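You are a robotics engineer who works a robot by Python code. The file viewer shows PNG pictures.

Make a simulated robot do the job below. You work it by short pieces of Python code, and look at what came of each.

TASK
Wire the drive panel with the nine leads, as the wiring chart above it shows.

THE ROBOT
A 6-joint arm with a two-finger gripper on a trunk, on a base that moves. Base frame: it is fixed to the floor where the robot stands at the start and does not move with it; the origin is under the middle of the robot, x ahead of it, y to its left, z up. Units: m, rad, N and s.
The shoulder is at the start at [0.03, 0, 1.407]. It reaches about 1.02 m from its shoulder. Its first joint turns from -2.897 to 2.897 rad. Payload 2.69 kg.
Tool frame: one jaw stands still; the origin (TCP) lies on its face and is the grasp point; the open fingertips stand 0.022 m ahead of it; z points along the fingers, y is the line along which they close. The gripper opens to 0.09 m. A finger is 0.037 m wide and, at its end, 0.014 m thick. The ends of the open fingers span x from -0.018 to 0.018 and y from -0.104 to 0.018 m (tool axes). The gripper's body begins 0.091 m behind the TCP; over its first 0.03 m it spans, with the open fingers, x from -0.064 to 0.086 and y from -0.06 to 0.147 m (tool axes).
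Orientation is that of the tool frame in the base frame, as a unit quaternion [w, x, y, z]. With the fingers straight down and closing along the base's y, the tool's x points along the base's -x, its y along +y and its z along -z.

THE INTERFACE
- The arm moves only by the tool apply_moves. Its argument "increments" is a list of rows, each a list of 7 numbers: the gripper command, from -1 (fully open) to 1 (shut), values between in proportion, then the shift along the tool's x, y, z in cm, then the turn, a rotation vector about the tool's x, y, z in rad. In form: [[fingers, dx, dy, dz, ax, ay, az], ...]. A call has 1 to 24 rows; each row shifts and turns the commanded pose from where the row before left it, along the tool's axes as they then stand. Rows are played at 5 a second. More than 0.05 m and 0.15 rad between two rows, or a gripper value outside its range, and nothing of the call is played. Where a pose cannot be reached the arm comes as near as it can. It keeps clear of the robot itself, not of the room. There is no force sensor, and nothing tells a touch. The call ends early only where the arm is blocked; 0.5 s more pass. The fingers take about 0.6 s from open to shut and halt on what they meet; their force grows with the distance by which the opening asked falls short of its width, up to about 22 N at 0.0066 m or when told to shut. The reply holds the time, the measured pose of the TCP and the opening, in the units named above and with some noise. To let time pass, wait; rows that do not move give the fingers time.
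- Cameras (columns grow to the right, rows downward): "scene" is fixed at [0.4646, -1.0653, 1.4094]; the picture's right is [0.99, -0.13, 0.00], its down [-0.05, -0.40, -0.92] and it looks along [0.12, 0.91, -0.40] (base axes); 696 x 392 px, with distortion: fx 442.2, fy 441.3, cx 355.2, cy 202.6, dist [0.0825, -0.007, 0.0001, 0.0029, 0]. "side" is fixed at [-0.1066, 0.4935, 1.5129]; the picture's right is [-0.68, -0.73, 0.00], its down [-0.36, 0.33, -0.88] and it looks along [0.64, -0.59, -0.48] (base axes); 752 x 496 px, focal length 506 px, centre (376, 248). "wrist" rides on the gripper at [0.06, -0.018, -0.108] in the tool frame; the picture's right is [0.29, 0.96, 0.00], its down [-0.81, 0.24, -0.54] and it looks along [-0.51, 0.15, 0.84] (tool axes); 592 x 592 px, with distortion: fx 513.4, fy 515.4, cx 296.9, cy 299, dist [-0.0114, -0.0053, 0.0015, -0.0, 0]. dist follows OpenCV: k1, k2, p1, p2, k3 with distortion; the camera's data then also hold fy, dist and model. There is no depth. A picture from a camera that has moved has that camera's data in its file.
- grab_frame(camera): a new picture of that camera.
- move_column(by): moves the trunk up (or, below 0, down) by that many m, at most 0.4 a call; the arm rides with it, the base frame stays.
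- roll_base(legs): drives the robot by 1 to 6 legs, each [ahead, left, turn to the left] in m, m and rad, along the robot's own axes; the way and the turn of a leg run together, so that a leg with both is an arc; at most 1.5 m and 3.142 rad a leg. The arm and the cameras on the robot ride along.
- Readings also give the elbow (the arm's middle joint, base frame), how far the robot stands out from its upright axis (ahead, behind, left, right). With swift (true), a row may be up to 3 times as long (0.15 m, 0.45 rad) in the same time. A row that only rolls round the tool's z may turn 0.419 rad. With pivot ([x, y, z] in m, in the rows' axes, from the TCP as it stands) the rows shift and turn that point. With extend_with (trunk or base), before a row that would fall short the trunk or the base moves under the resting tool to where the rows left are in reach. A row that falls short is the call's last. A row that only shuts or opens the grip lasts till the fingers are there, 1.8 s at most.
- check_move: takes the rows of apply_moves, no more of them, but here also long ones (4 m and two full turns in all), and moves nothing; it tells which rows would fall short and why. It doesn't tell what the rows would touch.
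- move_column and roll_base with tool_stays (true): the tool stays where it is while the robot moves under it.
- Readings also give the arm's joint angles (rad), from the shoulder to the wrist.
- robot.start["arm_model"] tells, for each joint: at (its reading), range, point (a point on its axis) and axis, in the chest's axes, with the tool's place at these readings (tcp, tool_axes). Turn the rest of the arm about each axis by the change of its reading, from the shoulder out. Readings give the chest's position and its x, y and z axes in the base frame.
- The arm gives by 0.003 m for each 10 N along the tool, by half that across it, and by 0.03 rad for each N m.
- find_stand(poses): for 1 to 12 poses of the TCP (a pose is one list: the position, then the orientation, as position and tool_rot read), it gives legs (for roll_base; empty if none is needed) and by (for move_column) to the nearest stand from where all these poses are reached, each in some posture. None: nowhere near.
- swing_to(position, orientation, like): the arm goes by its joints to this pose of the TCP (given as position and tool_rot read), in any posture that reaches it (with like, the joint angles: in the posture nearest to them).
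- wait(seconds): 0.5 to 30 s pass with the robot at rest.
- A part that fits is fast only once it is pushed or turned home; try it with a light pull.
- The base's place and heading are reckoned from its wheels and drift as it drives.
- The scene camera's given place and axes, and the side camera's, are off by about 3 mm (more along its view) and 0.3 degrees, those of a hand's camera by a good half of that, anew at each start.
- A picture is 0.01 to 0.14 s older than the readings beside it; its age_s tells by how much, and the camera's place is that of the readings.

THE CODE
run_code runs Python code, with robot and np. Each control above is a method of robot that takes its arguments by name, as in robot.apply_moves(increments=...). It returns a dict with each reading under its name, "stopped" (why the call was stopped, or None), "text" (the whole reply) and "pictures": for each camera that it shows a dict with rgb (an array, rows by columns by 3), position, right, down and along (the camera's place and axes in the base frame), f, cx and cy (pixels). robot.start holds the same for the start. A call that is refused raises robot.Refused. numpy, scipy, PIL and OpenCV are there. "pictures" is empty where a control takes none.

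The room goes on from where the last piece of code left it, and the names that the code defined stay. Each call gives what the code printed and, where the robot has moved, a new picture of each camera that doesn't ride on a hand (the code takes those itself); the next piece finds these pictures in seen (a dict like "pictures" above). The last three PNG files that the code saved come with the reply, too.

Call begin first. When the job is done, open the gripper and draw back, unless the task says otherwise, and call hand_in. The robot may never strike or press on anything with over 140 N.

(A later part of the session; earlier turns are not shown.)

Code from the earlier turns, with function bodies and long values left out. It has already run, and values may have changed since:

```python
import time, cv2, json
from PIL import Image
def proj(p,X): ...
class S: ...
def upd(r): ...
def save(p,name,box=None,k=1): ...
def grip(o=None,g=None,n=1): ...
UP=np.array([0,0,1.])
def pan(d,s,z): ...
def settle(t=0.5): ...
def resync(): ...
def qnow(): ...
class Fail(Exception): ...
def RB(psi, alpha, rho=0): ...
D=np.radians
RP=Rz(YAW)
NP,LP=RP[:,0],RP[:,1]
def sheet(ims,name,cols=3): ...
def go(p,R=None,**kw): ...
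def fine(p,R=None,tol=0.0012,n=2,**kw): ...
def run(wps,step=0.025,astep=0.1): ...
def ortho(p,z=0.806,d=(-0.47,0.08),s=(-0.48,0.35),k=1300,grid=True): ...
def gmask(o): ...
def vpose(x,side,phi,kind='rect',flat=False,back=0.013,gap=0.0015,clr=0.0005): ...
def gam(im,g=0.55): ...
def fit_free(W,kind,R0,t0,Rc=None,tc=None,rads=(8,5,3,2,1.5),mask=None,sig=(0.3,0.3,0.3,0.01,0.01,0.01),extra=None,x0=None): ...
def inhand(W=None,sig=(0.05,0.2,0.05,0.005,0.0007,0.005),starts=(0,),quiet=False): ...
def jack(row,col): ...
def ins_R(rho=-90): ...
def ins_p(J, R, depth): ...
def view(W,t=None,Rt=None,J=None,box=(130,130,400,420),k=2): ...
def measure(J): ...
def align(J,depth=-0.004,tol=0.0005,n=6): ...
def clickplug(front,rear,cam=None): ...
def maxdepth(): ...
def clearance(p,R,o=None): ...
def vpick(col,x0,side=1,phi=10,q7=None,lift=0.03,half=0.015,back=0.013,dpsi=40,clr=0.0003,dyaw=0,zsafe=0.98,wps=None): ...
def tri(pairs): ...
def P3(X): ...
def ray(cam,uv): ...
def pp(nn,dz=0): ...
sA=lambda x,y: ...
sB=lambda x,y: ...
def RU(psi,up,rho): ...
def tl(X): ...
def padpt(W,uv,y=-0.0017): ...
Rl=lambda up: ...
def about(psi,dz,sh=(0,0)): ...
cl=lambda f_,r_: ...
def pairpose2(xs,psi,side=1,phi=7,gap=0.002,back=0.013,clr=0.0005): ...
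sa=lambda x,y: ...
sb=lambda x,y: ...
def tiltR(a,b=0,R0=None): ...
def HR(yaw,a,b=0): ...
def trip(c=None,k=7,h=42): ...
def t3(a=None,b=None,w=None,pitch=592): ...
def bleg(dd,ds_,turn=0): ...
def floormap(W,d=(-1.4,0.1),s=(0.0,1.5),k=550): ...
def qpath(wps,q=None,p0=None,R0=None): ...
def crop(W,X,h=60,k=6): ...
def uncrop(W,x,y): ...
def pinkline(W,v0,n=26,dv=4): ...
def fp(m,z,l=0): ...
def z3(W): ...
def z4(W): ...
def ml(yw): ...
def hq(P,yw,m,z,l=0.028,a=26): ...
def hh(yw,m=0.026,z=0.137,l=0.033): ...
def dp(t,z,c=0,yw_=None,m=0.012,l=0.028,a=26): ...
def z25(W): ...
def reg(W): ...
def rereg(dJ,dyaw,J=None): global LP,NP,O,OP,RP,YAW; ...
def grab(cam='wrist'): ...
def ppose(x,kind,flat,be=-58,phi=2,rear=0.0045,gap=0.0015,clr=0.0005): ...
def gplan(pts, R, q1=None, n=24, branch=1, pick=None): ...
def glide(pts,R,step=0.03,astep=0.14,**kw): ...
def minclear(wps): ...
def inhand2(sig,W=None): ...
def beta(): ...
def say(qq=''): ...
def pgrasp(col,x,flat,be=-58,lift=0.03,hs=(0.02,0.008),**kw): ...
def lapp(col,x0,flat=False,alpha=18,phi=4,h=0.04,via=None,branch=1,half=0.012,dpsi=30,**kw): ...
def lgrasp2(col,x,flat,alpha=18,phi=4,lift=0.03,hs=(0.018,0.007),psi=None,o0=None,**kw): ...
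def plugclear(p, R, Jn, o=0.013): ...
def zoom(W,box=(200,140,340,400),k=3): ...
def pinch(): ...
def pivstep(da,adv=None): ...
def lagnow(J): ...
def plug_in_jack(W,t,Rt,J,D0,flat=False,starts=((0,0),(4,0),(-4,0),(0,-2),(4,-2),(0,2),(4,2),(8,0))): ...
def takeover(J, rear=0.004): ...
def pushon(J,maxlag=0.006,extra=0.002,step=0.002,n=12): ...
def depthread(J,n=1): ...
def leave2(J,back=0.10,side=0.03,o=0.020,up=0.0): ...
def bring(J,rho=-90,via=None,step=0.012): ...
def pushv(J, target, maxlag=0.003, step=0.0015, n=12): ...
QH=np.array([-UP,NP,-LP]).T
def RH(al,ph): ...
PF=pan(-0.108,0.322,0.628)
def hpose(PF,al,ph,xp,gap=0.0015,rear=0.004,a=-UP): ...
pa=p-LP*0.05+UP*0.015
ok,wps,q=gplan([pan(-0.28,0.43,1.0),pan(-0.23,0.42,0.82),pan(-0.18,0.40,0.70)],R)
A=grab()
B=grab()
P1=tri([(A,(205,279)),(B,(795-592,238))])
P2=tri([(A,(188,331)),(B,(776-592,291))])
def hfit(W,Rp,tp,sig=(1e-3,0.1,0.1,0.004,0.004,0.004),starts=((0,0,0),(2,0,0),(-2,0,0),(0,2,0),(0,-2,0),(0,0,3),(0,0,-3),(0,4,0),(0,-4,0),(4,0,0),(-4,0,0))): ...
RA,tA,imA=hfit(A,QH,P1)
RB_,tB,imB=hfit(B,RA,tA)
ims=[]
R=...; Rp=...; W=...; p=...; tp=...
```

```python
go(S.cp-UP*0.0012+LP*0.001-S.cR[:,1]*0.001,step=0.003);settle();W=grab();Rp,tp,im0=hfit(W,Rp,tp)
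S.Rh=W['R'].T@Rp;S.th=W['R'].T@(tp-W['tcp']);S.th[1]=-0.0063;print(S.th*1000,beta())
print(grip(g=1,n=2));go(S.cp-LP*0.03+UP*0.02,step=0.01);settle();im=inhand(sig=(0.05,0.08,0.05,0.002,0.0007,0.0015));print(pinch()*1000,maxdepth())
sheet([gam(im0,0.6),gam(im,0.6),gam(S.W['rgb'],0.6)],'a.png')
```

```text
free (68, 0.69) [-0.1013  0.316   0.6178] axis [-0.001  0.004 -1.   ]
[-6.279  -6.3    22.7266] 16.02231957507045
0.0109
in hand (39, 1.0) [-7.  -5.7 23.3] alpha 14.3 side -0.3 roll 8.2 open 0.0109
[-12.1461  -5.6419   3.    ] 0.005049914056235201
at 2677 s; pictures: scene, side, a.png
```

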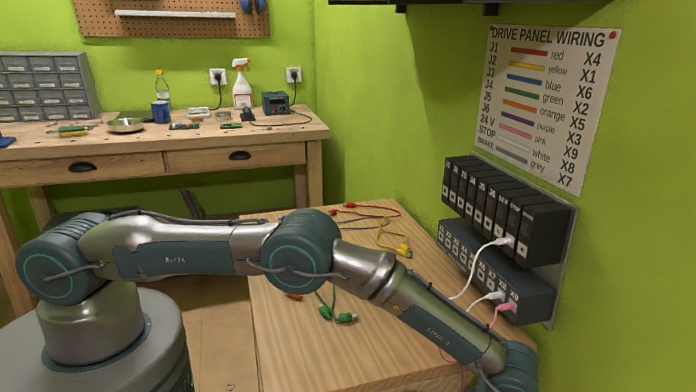

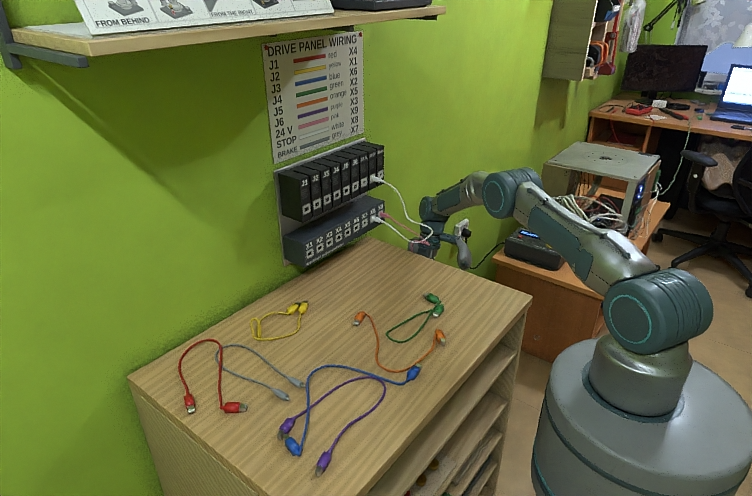

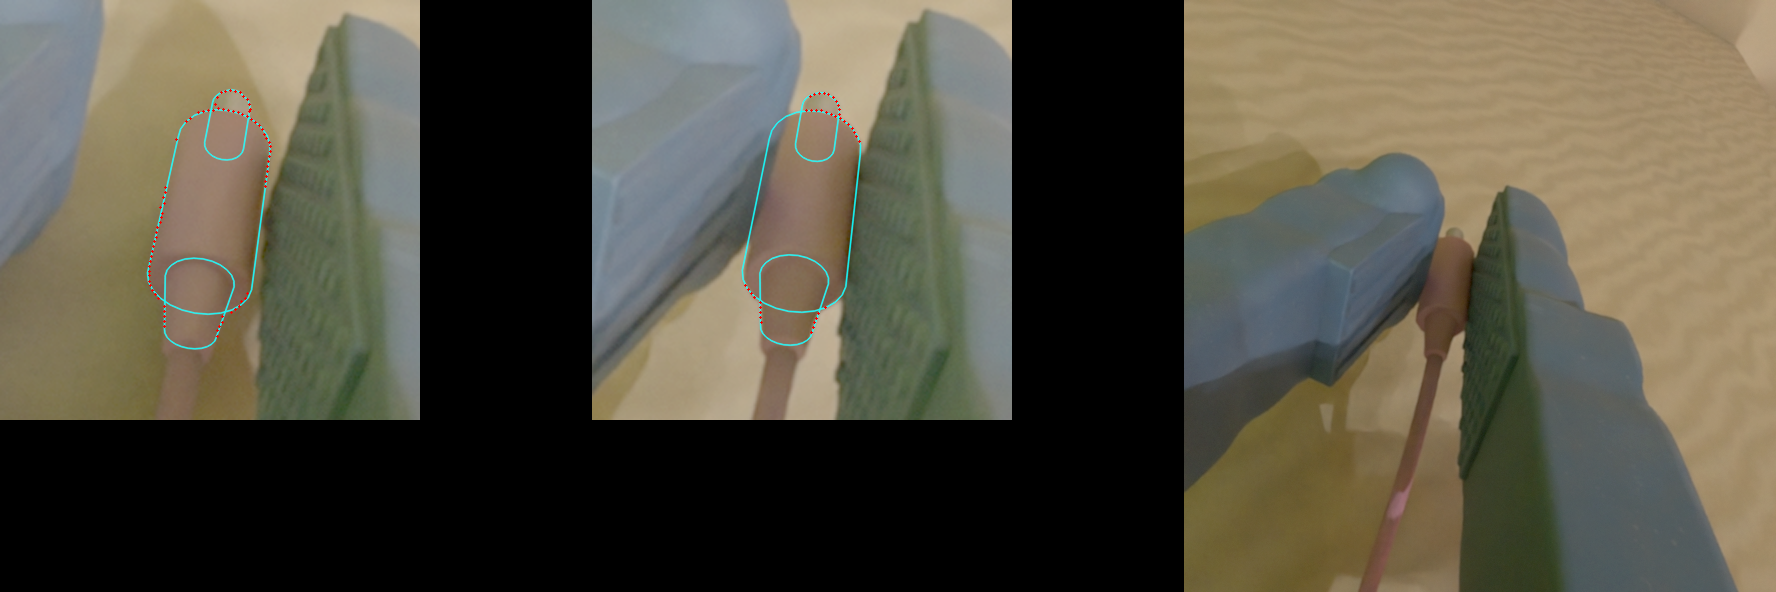

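```python
def RV(pt,al=90): return RB(D(pt),D(al),0)
wps=[(pan(-0.14,0.37,0.72),S.cR),(pan(-0.19,0.375,0.83),RV(-100,80)),(pan(-0.25,0.345,0.89),RV(-135,85)),(pan(-0.28,0.27,0.92),RV(-170,88))]
qpath(wps);print(minclear(wps));run(wps,step=0.012,astep=0.06);settle();print(S.last['opening']);W=grab()
sheet([W['rgb'],cv2.resize(grab('side')['rgb'][150:300,340:490],None,fx=4,fy=4,interpolation=cv2.INTER_CUBIC)],'a.png')
```

```text
True [-0.14  0.37  0.72] [ 0.35  1.15  0.    1.05  0.24  1.13 -2.36] elbow [-0.41  0.27  1.14] wrist [-0.13  0.43  0.95]
True [-0.19   0.375  0.83 ] [ 0.25  0.77  0.    1.48 -0.22  0.88 -1.51] elbow [-0.46  0.2   1.27] wrist [-0.18  0.34  1.06]
True [-0.25   0.345  0.89 ] [ 0.29  0.58  0.    1.65 -0.09  0.95 -1.03] elbow [-0.52  0.19  1.33] wrist [-0.23  0.33  1.13]
True [-0.28  0.27  0.92] [ 0.21  0.41  0.    1.85 -0.02  0.92 -0.38] elbow [-0.56  0.15  1.36] wrist [-0.27  0.27  1.16]
(np.float64(0.044), 'table')
0.0109
at 2687 s; pictures: scene, side, a.png
```

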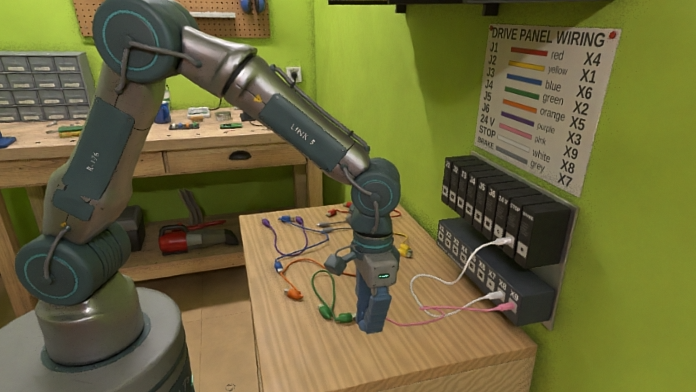

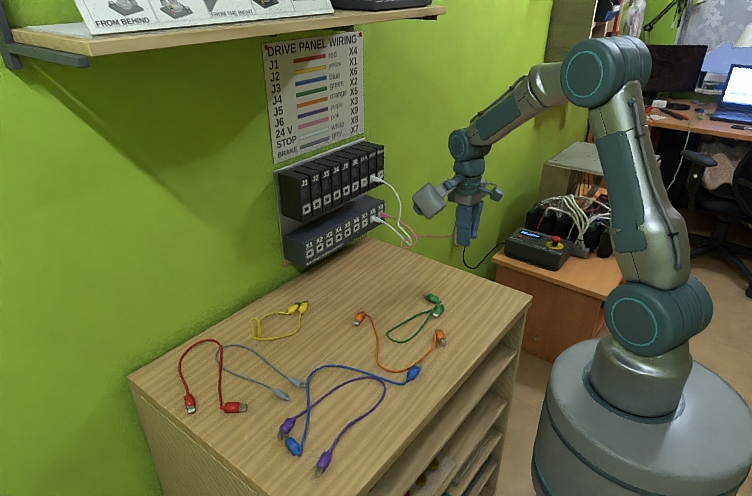

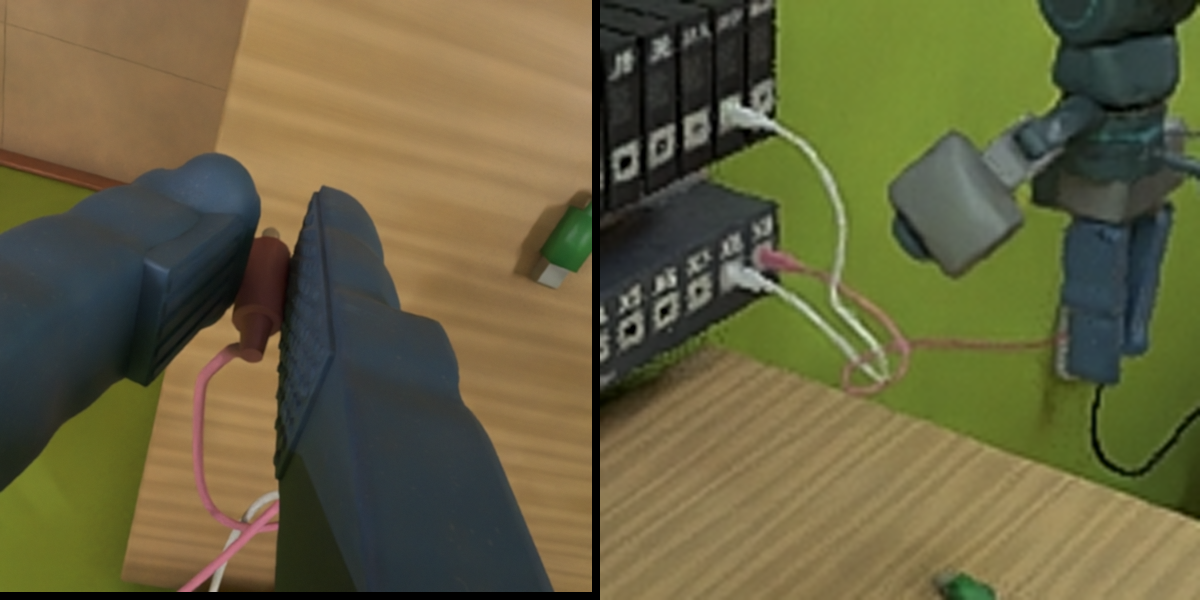

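```python
wps=[(pan(-0.265,0.20,0.95),RV(155,90)),(pan(-0.22,0.16,0.98),RV(120,90))]
run(wps,step=0.012,astep=0.06);settle();print(S.last['opening'],qnow().round(2))
r=robot.roll_base(legs=[bleg(0,-0.33)],tool_stays=True);upd(r);print(r['stopped'],r['robot x, y, heading']);resync();settle();print(P3(S.cp),qnow().round(2),S.last['opening'])
J=jack(1,7);R=ins_R(-90)
ok,wps,q=gplan([pan(-0.19,0.15,1.01),ins_p(J,R,-0.10)+LP*0.05+UP*0.01],R);print(ok,q.round(2),minclear(wps))
for p_,R_ in wps[::4]: print(P3(p_).round(3),'x',(R_[:,0]@RP).round(2),'z',(R_[:,2]@RP).round(2),'to hook',(R_.T@(pan(-0.13,0.25,0.9)-p_)).round(2))
```

```text
0.0109 [-0.02  0.37  0.    1.71  0.    1.06  1.07]
None [-0.0083, -0.0013, 0.003]
[-0.2212  0.1565  0.981 ] [0.49 0.71 0.   1.14 0.   1.28 0.55] 0.0109
True [ 0.56  0.63  0.    1.89  2.57  1.03 -1.25] (np.float64(0.067), 'upper')
[-0.218  0.156  0.984] x [-0.39  0.92  0.06] z [ 0.05  0.09 -0.99] to hook [-0.13  0.04  0.08]
[-0.205  0.153  0.996] x [-0.52  0.83  0.21] z [ 0.28  0.4  -0.88] to hook [-0.14 -0.02  0.07]
[-0.192  0.15   1.008] x [-0.59  0.78  0.2 ] z [ 0.52  0.56 -0.64] to hook [-0.14 -0.07  0.05]
[-0.181  0.15   1.013] x [-0.56  0.81  0.14] z [ 0.7   0.56 -0.44] to hook [-0.13 -0.09  0.03]
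[-0.164  0.152  1.019] x [-0.4   0.91  0.07] z [ 0.89  0.41 -0.2 ] to hook [-0.11 -0.11  0.01]
[-0.148  0.152  1.025] x [-0.11  0.99  0.02] z [ 0.99  0.11 -0.04] to hook [-0.1  -0.12  0.01]
[-0.131  0.154  1.03 ] x [0.25 0.97 0.  ] z [ 0.97 -0.25  0.  ] to hook [-0.09 -0.13  0.02]
at 2700 s; pictures: scene, side
```

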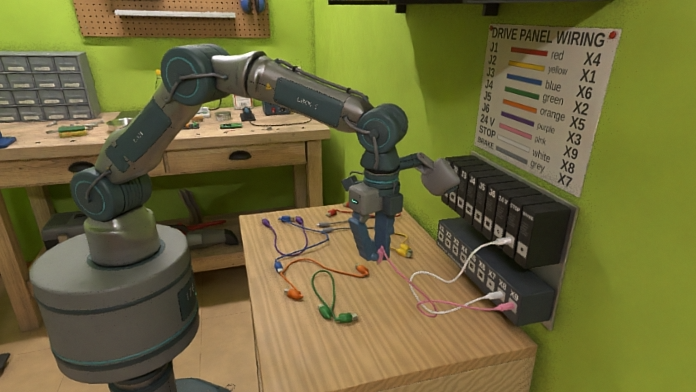

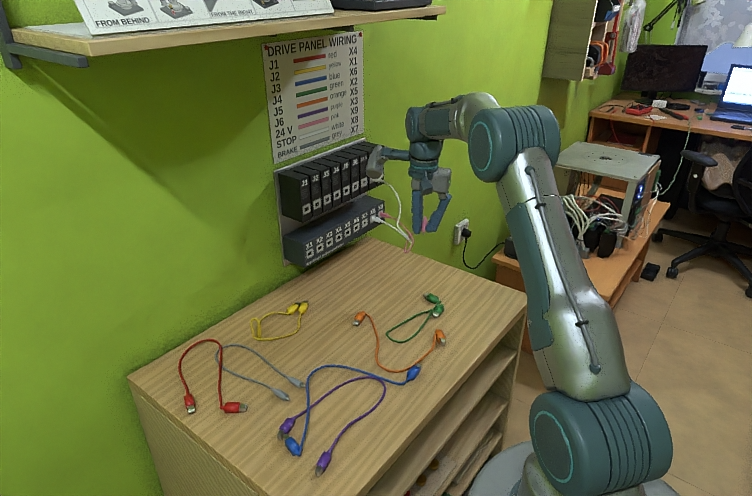

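```python
run(wps,step=0.012,astep=0.07);settle();W=grab();r1=reg(W);print(S.last['opening']);save(W,'a.png')
```

```text
n 77 rms 0.18 panel shift (d,left,up) mm [-0.6  3.8 -0.2] rot mrad [ 1.6 -1.1  3.3]
0.0109
at 2712 s; pictures: scene, side, a.png
```

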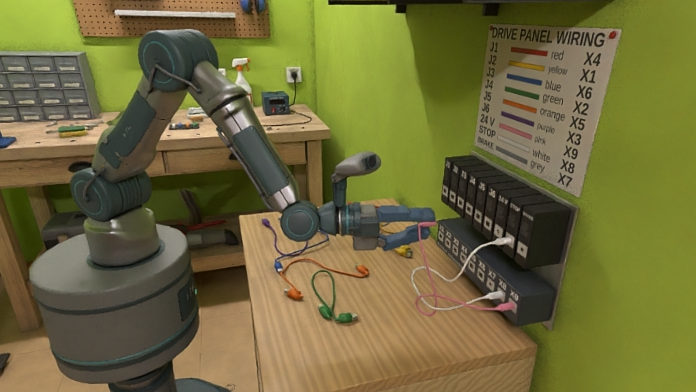

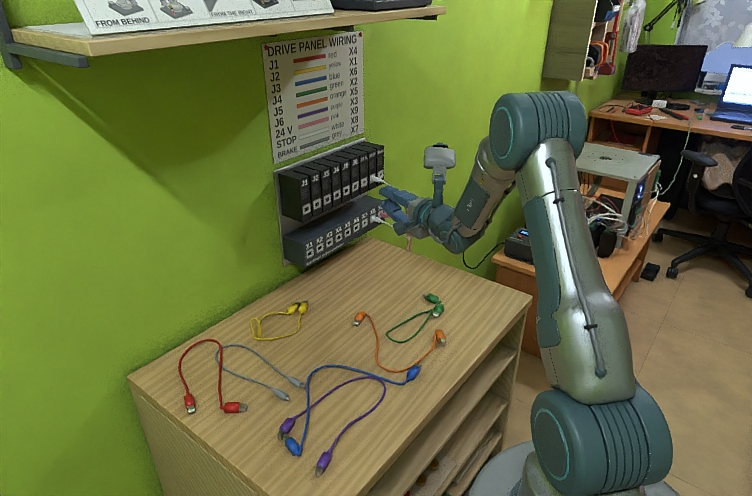

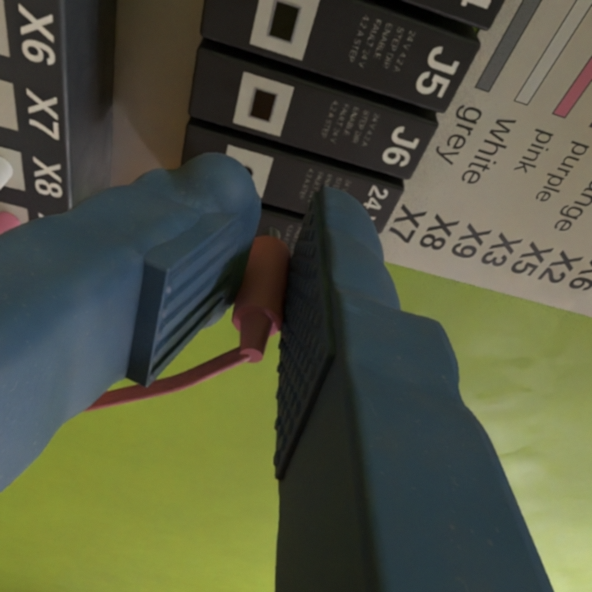

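```python
rereg(r1[0]*0.9,0.0035);J=jack(1,7)
bring(J,-90,via=lambda R:[(ins_p(J,R,-0.06)+LP*0.02+UP*0.005,R)])
go(S.cp+NP*0.014,step=0.005);align(J,-0.0025,tol=0.0005,n=5);ims=[zoom(S.W)]
S.pen=0.010;e=pushv(J,maxdepth()-0.0009,maxlag=0.0022);ims+=[zoom(S.W),view(S.W,S.t,S.Rt,J,box=(200,140,340,400),k=3)]
sheet(ims+[S.imh],'b.png',cols=4)
```

```text
in hand (24, 0.56) [-6.6 -5.7 23.1] alpha 13.6 side 0.9 roll 8.2 open 0.0109
maxdepth 5.1
tip (in,left,up) mm [-19.69   0.31   0.93] axis yaw -1.1 pitch 1.3 n 44 read [-21.4  -0.3   0.9]
tip (in,left,up) mm [-6.81  1.38  0.01] axis yaw -1.1 pitch 1.3 n 46 read [-6.5  0.7  0.6]
tip (in,left,up) mm [-3.02 -0.85  0.24] axis yaw -1.1 pitch 1.3 n 47 read [-3.5 -0.6  0.2]
tip (in,left,up) mm [-1.51  1.07  0.8 ] axis yaw -0.6 pitch 1.2 n 50 read [-1.6  1.2  0.2]
tip (in,left,up) mm [-2.52  0.38 -0.08] axis yaw -0.6 pitch 1.2 n 48 read [-3.   0.   0.6]
tip (in,left,up) mm [-2.49  0.37 -0.06] axis yaw -0.6 pitch 1.2 n 48 read [-3.   0.   0.6]
-1.3(0.1 0.0) lag 0.3 | 0.8(-0.9 0.3) lag -0.3 | 1.7(-0.9 0.3) lag 0.3 | 2.5(-1.0 0.3) lag 1.0 | 3.7(-1.0 0.3) lag 1.3 | 4.6(-0.9 0.3) lag 1.9 open 0.0109
at 2728 s; pictures: scene, side, a.png, b.png
```

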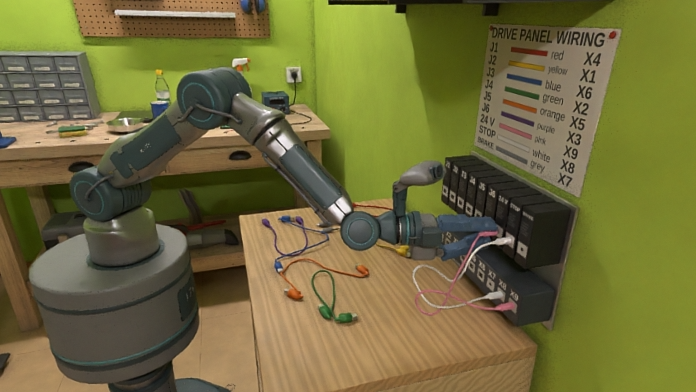

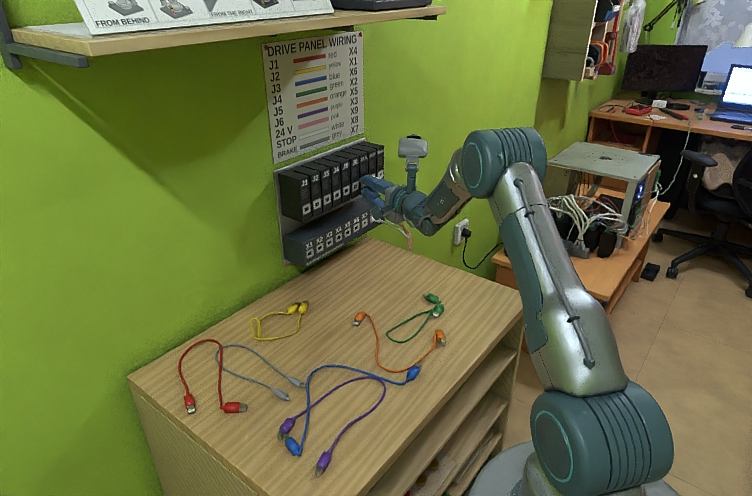

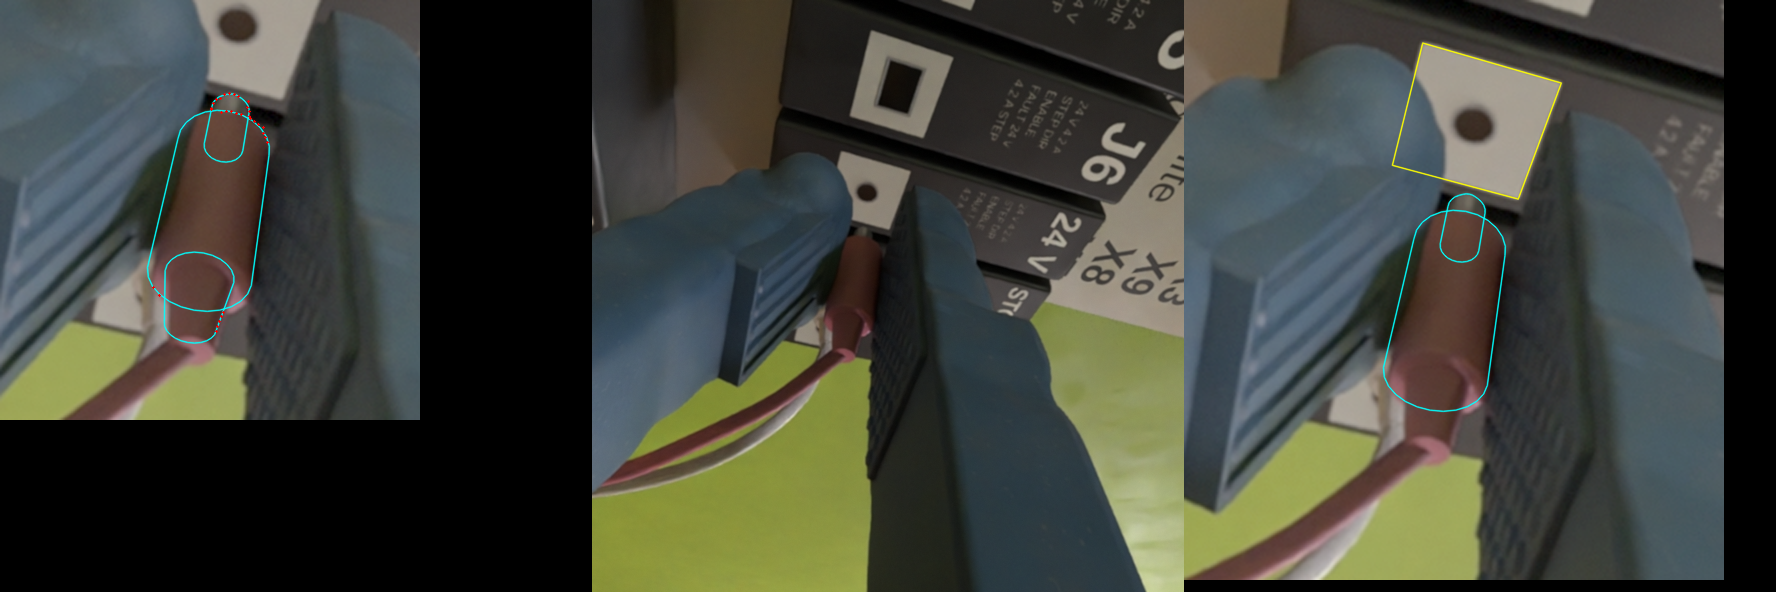

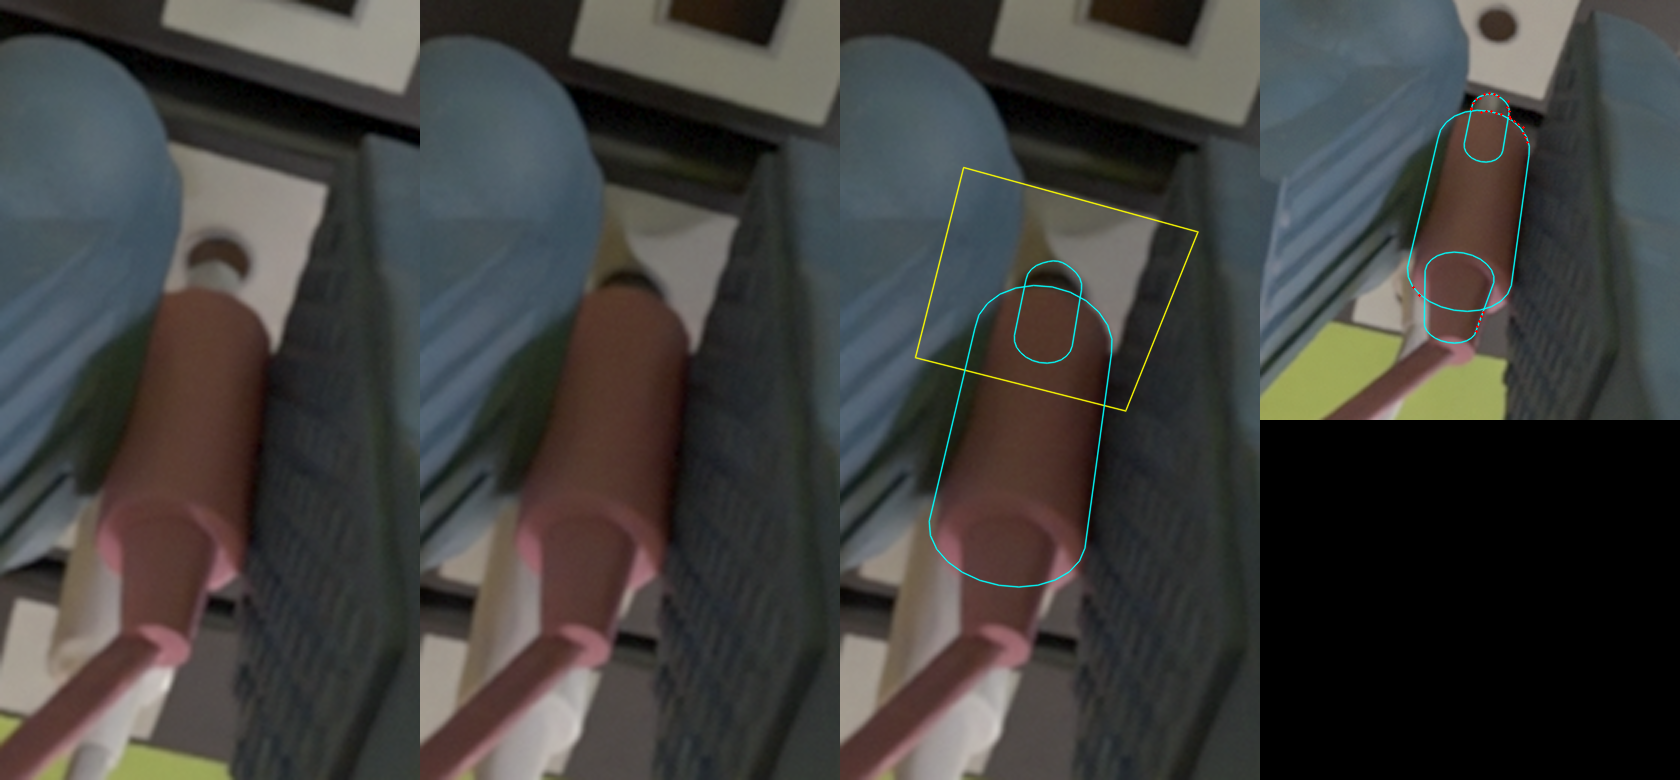

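```python
def straighten(J,b1=0.0,da=2.8,lagmax=2.8):
    ims=[]
    while beta()>b1+0.5:
        l=lagnow(J);pivstep(min(da,beta()-b1),adv=0.001 if l<lagmax else 0.0);e=measure(J);print('   lag %.1f'%lagnow(J),'maxdepth %.1f'%(maxdepth()*1000),S.last['opening'],'beta %.1f'%beta())
        if S.last['opening']<0.0085: raise Fail('slipped')
    return zoom(S.W)
ims=[straighten(J)]
e=pushv(J,0.0115,maxlag=0.005-max(lagnow(J)/1000-0.001,0));print('lag',lagnow(J));dep,R_,t_,im=plug_in_jack(S.W,S.t,S.Rt,J,e[0])
sheet(ims+[zoom(S.W),im],'a.png')
```

```text
tip (in,left,up) mm [ 4.97 -2.35  0.3 ] axis yaw -1.1 pitch 1.6 n 53 read [ 5.5 -3.  -0.3]
   lag 0.7 maxdepth 6.4 0.0109 beta 10.8
tip (in,left,up) mm [ 5.26 -3.72  0.33] axis yaw -1.4 pitch 1.6 n 53 read [ 3.9 -3.9  0.1]
   lag 3.3 maxdepth 7.7 0.0109 beta 8.0
tip (in,left,up) mm [ 5.54 -5.03  0.25] axis yaw -1.5 pitch 1.5 n 49 read [ 4.8 -5.8  1.1]
   lag 2.3 maxdepth 9.0 0.0113 beta 5.2
tip (in,left,up) mm [ 5.7  -4.95  0.29] axis yaw -1.6 pitch 1.4 n 50 read [ 5.  -5.8  1.2]
   lag 3.2 maxdepth 10.4 0.0113 beta 2.4
tip (in,left,up) mm [ 5.84 -5.17  0.3 ] axis yaw -1.7 pitch 1.5 n 49 read [ 4.8 -5.5  1.4]
   lag 3.4 maxdepth 11.6 0.0113 beta 0.0
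tip (in,left,up) mm [ 5.83 -5.15  0.3 ] axis yaw -1.7 pitch 1.5 n 48 read [ 4.8 -5.5  1.4]
5.8(-5.1 0.3) lag 1.5 | 6.1(-5.1 0.3) lag 2.8 open 0.0113
lag 6.177149662299581
plug in jack (27, 0.75) depth 2.9 yaw 3.9 pitch 0.9 in tool [-7.3 -6.  20.4] beta 5.6 side 0.4
at 2739 s; pictures: scene, side, a.png
```

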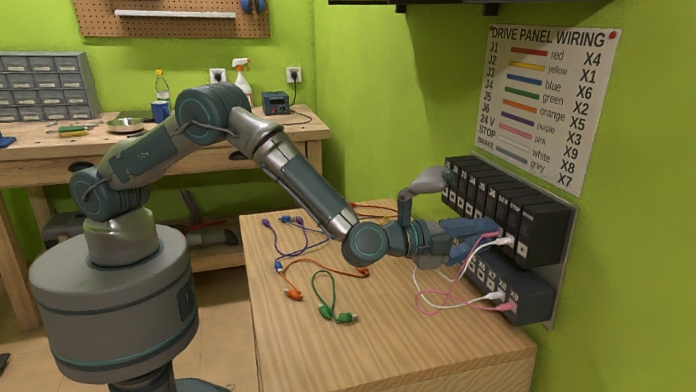

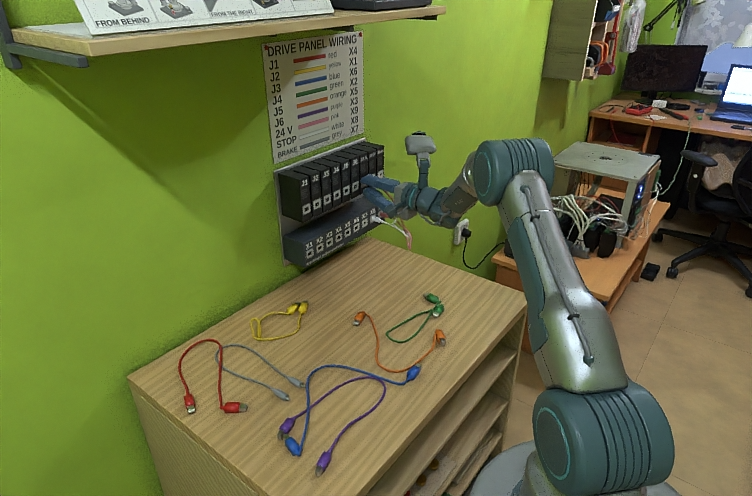

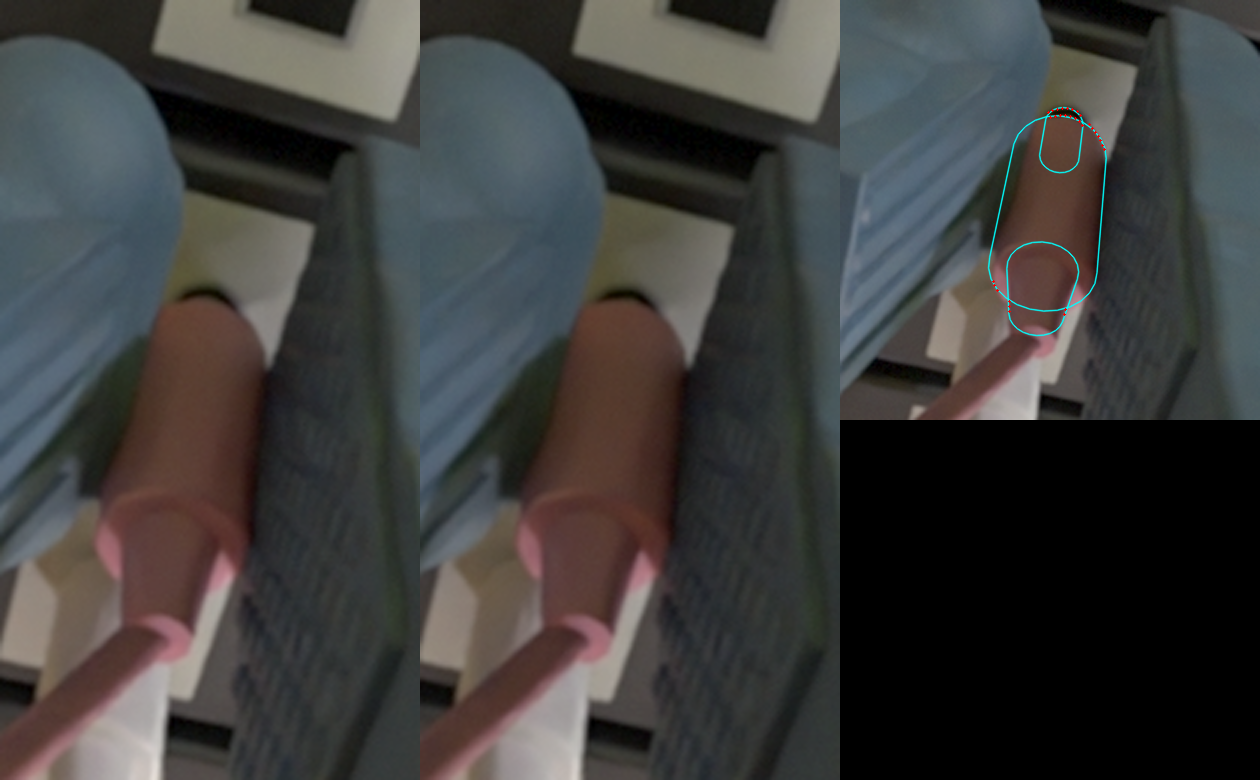

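```python
go(S.cp-NP*0.003,step=0.002);ims=[]
for i in range(4):
    go(S.cp+LP*0.0017,step=0.002);e=measure(J);dep,R_,t_,im=plug_in_jack(S.W,S.t,S.Rt,J,0.004,starts=((0,0),(-4,0),(0,2),(-4,2),(-8,0)));ims.append(im);print('  lag %.1f'%lagnow(J),S.last['opening'])
    if e[1]>-0.001: break
sheet(ims,'a.png',cols=4)
```

```text
tip (in,left,up) mm [ 6.22 -1.99  0.33] axis yaw -1.5 pitch 1.2 n 52 read [ 4.9 -2.6  0.8]
plug in jack (25, 0.74) depth 4.0 yaw 0.9 pitch 0.5 in tool [-10.   -6.   21.4] beta 2.4 side 0.2
  lag 3.3 0.0113
tip (in,left,up) mm [6.43 0.68 0.33] axis yaw -1.5 pitch 1.2 n 55 read [ 6.  -0.6 -0.4]
plug in jack (23, 0.92) depth 4.6 yaw -4.1 pitch 0.3 in tool [-12.1  -6.   21.9] beta -2.6 side -0.0
  lag 2.2 0.0113
at 2742 s; pictures: scene, side, a.png
```

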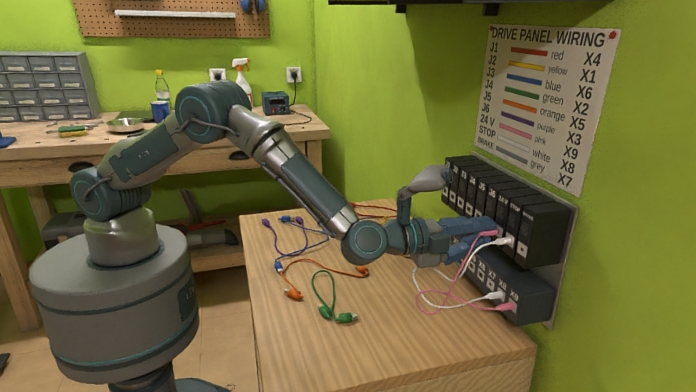

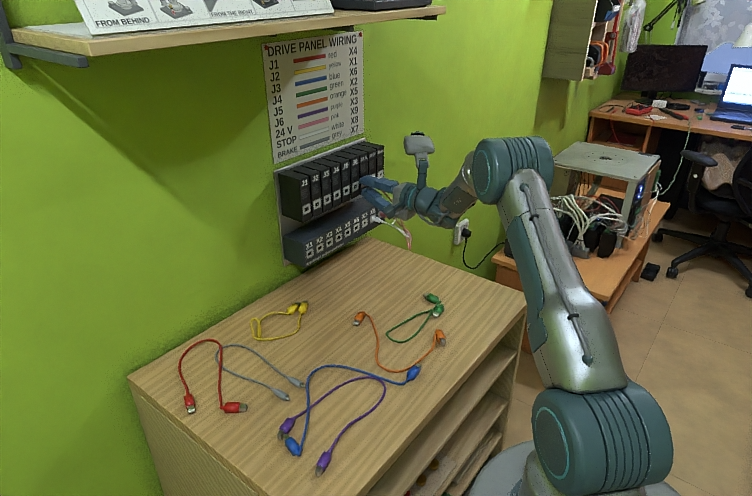

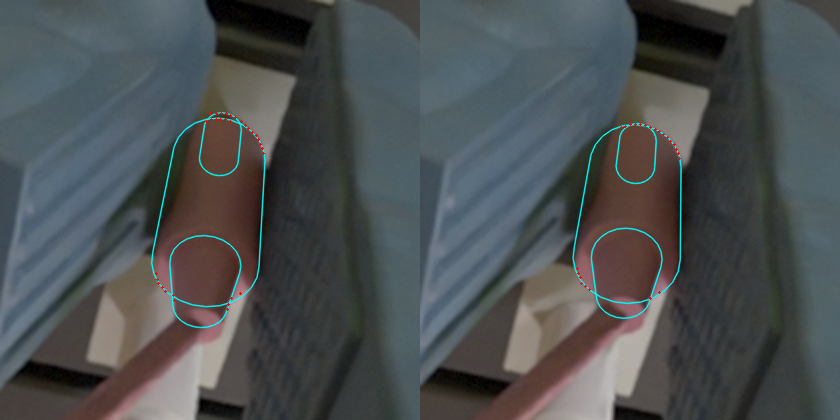

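```python
go(S.cp-LP*0.0012,step=0.002);e=pushv(J,0.0125,maxlag=0.0045);print('lag',lagnow(J),'jaw',clearance(S.t,S.Rt));dep,R_,t_,im=plug_in_jack(S.W,S.t,S.Rt,J,0.009,starts=((0,0),(-3,0),(0,2),(0,-2),(3,0)))
sheet([zoom(S.W),im],'a.png')
```

```text
tip (in,left,up) mm [6.5  0.72 0.32] axis yaw -1.2 pitch 1.3 n 54 read [ 6.  -0.6 -0.3]
6.5(0.7 0.3) lag 1.5 | 9.3(0.7 0.3) lag 0.2 | 11.0(0.6 0.3) lag 0.0 | 11.2(0.6 0.3) lag 1.3 | 11.3(0.5 0.3) lag 2.7 | 11.6(0.4 0.3) lag 3.9 | 11.9(0.2 0.3) lag 5.1 open 0.0113
lag 7.097632753574673 jaw (np.float64(-0.0007180336447805259), 'upper')
plug in jack (26, 0.87) depth 9.3 yaw -3.2 pitch 0.6 in tool [-11.8  -5.8  21.1] beta -2.1 side 0.3
at 2750 s; pictures: scene, side, a.png
```

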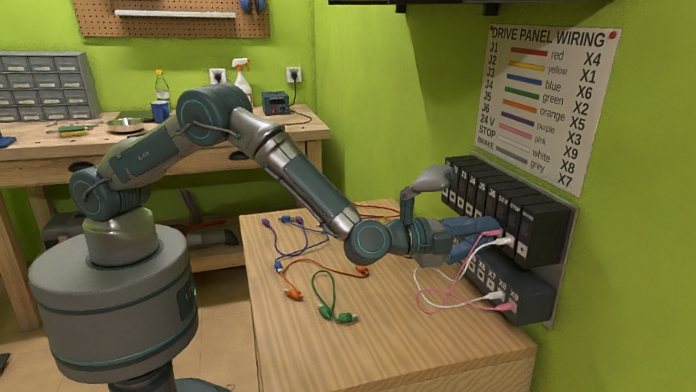

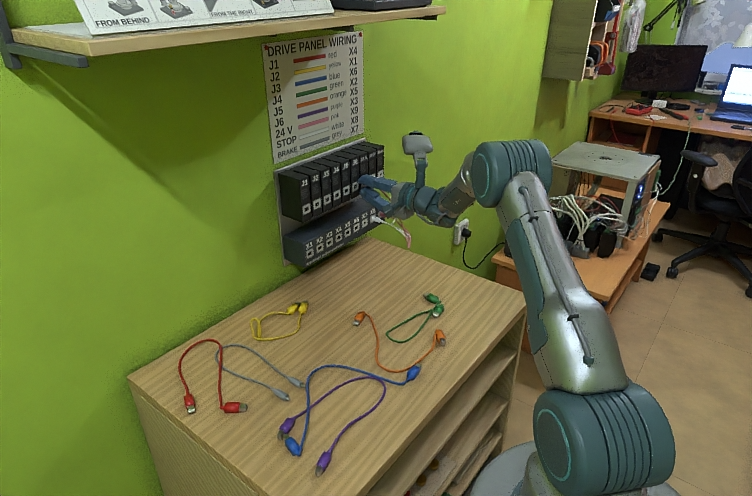

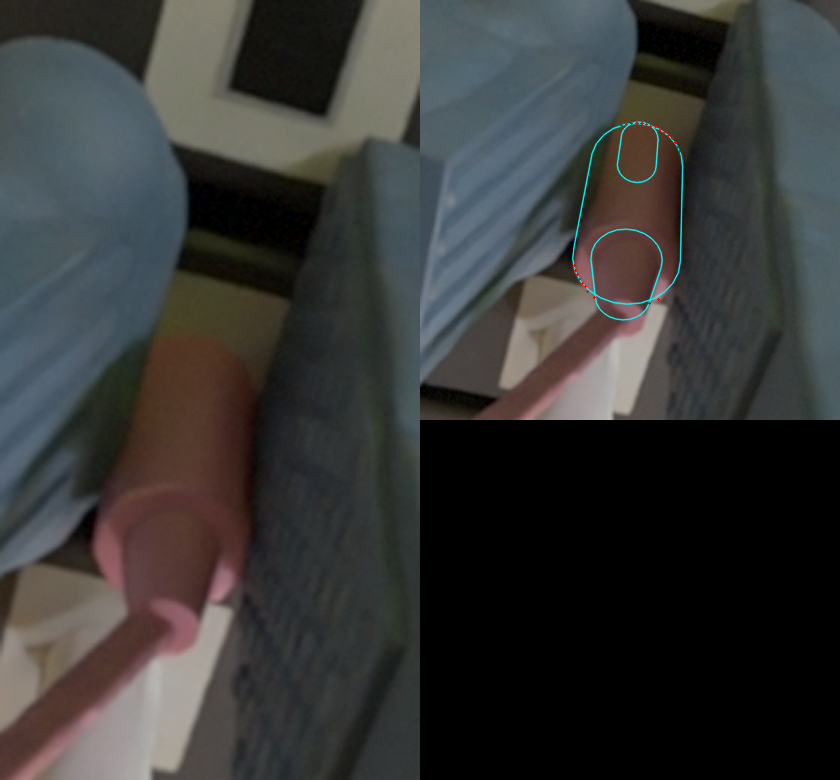

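```python
go(S.cp-NP*0.006,step=0.002);grip(0.018,n=3);go(S.cp-NP*0.003,step=0.002);e=measure(J);dep,R_,t_,im=plug_in_jack(S.W,S.t,S.Rt,J,0.0095,starts=((0,0),(-3,0),(0,2),(0,-2),(3,0)))
ims=[im];takeover(J,rear=0.0033);e=pushv(J,0.0125,maxlag=0.0048);print('lag',lagnow(J),'jaw',clearance(S.t,S.Rt));dep,R_,t_,im=plug_in_jack(S.W,S.t,S.Rt,J,0.01,starts=((0,0),(-3,0),(0,2),(0,-2),(3,0)))
sheet(ims+[im],'a.png')
```

```text
tip (in,left,up) mm [11.95  1.75  0.5 ] axis yaw -0.7 pitch 1.5 n 55 read [10.7  0.5  0.4]
plug in jack (54, 0.83) depth 10.0 yaw -0.6 pitch 2.4 in tool [-13.4  -5.9  21.8] beta 0.0 side 1.7
opening 0.0107 pinch x -13.4 shift 0.1
tip (in,left,up) mm [9.63 0.68 0.38] axis yaw -0.3 pitch 1.7 n 55 read [ 8.6 -0.9  0.2]
9.7(0.7 0.3) lag 1.4 | 9.7(0.6 0.3) lag 2.9 | 9.8(0.6 0.3) lag 4.3 | 10.1(0.6 0.3) lag 5.5 open 0.0107
lag 4.710641107045163 jaw (np.float64(0.0018421312819537285), 'upper')
plug in jack (19, 0.76) depth 9.6 yaw -2.8 pitch 0.5 in tool [-13.9  -6.   24. ] beta -1.9 side 0.2
at 2759 s; pictures: scene, side, a.png
```

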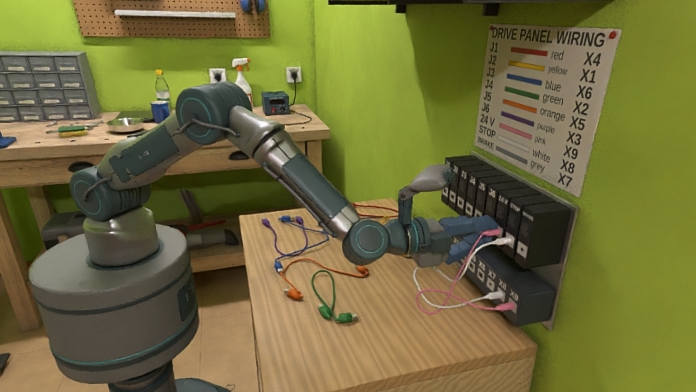

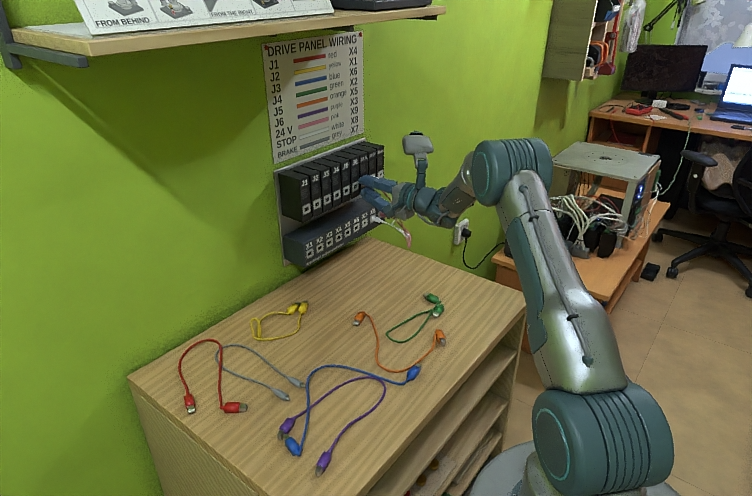

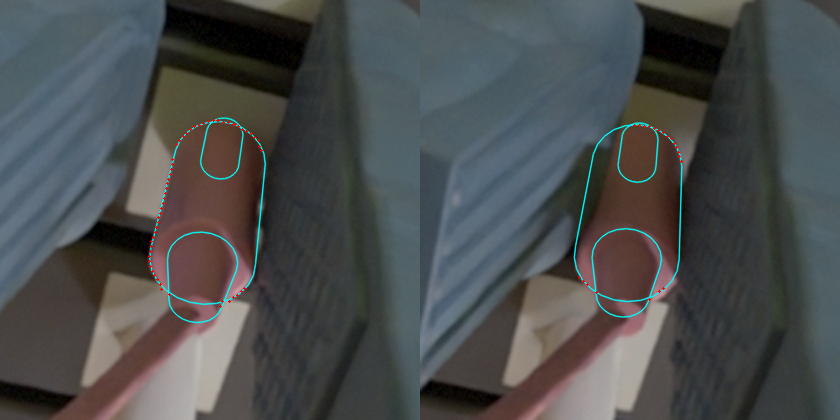

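```python
S.pen=0.004;leave2(J,back=0.11,side=0.04,up=0.02)
R=RV(10,60);glide([pan(-0.25,0.0,1.08),pan(-0.27,-0.22,1.03)],RB(D(40),D(65),0));grip(0.08);settle();W=grab();print(qnow().round(2))
sd=grab('side');sc=grab('scene')
Image.fromarray(ortho(sd,d=(-0.47,0.06),s=(-0.48,0.3),k=1500)).save('a.png');save(W,'b.png',k=1.4)
```

```text
[0.03 0.05 0.   2.08 0.44 0.73 2.12]
at 2773 s; pictures: scene, side, a.png, b.png
```

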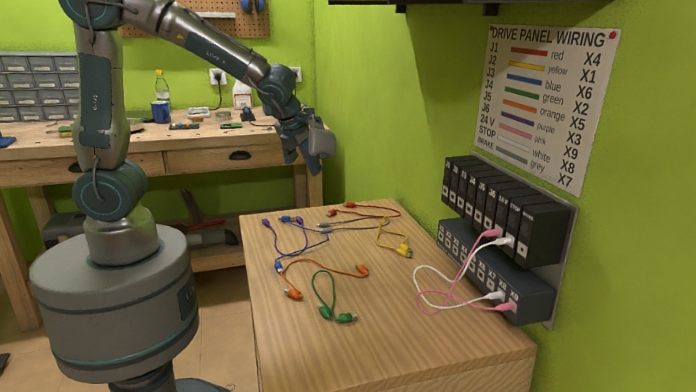

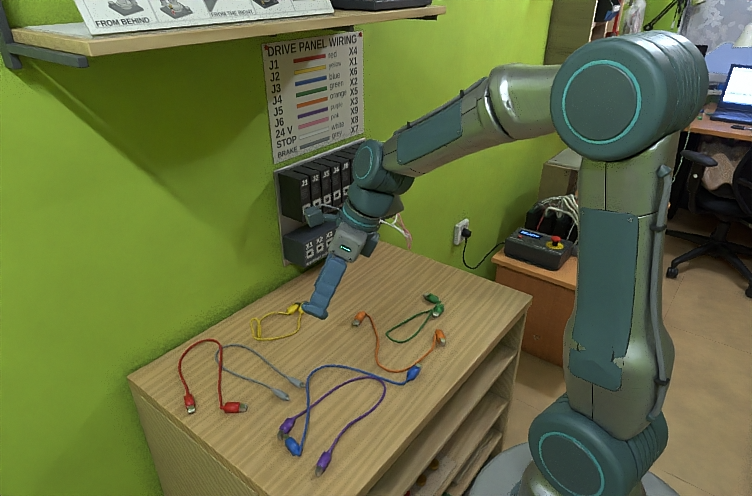

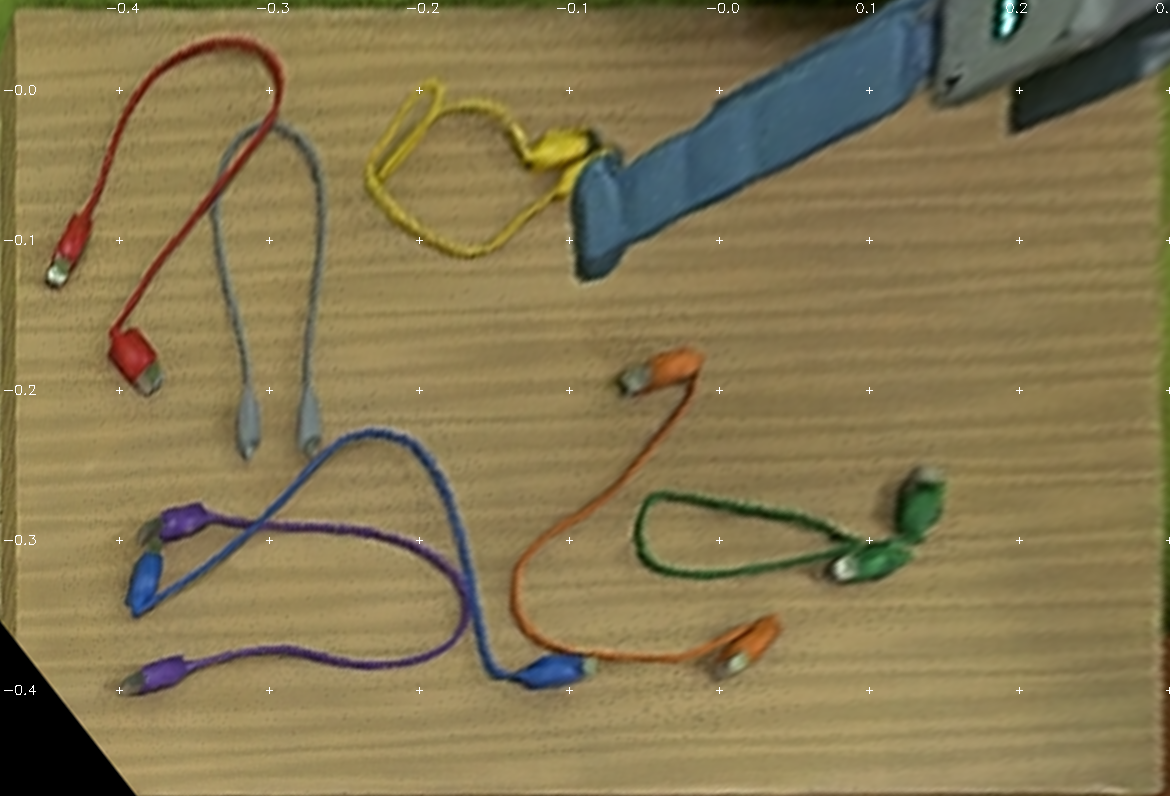

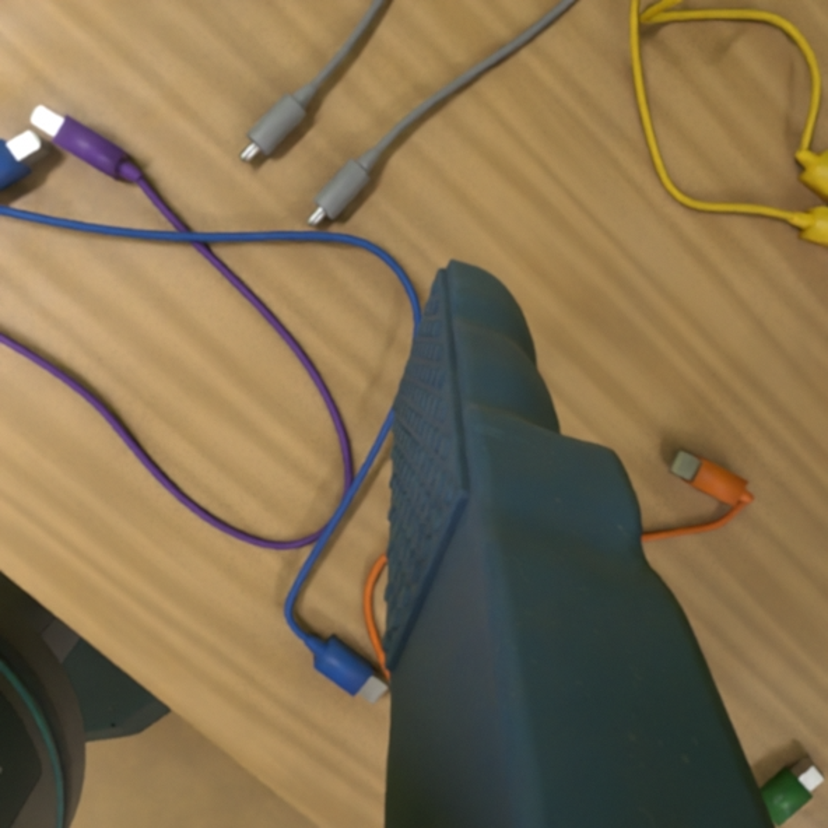

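```python
xg=clickplug((326/1.4,207/1.4),(358/1.4,170/1.4),W);xg2=clickplug((259/1.4,144/1.4),(292/1.4,105/1.4),W)
pg,Rg=vpose(xg,1,15,'barrel');ok,wps,q=gplan([pg+[0,0,0.12]],Rg);print(ok,q.round(2),minclear(wps))
vpick('grey',xg,side=1,phi=15,wps=wps,half=0.008,dpsi=20,back=0.015)
```

```text
[-0.235 -0.273] -167.0
[-0.237 -0.313] -166.0
True [-0.1   0.43  0.    1.76  0.31  1.01 -0.31] (np.float64(0.116), 'table')
grey score 1.28 ds [-0.2361 -0.2739] psi -168.3 up [(93, 0.68)]
descend [-0.2 -0.6  1.8]
opening 0.0062 0.0062 q [-0.11  0.55  0.    1.85  0.36  0.8  -0.35]
at 2790 s; pictures: scene, side, a.png
```

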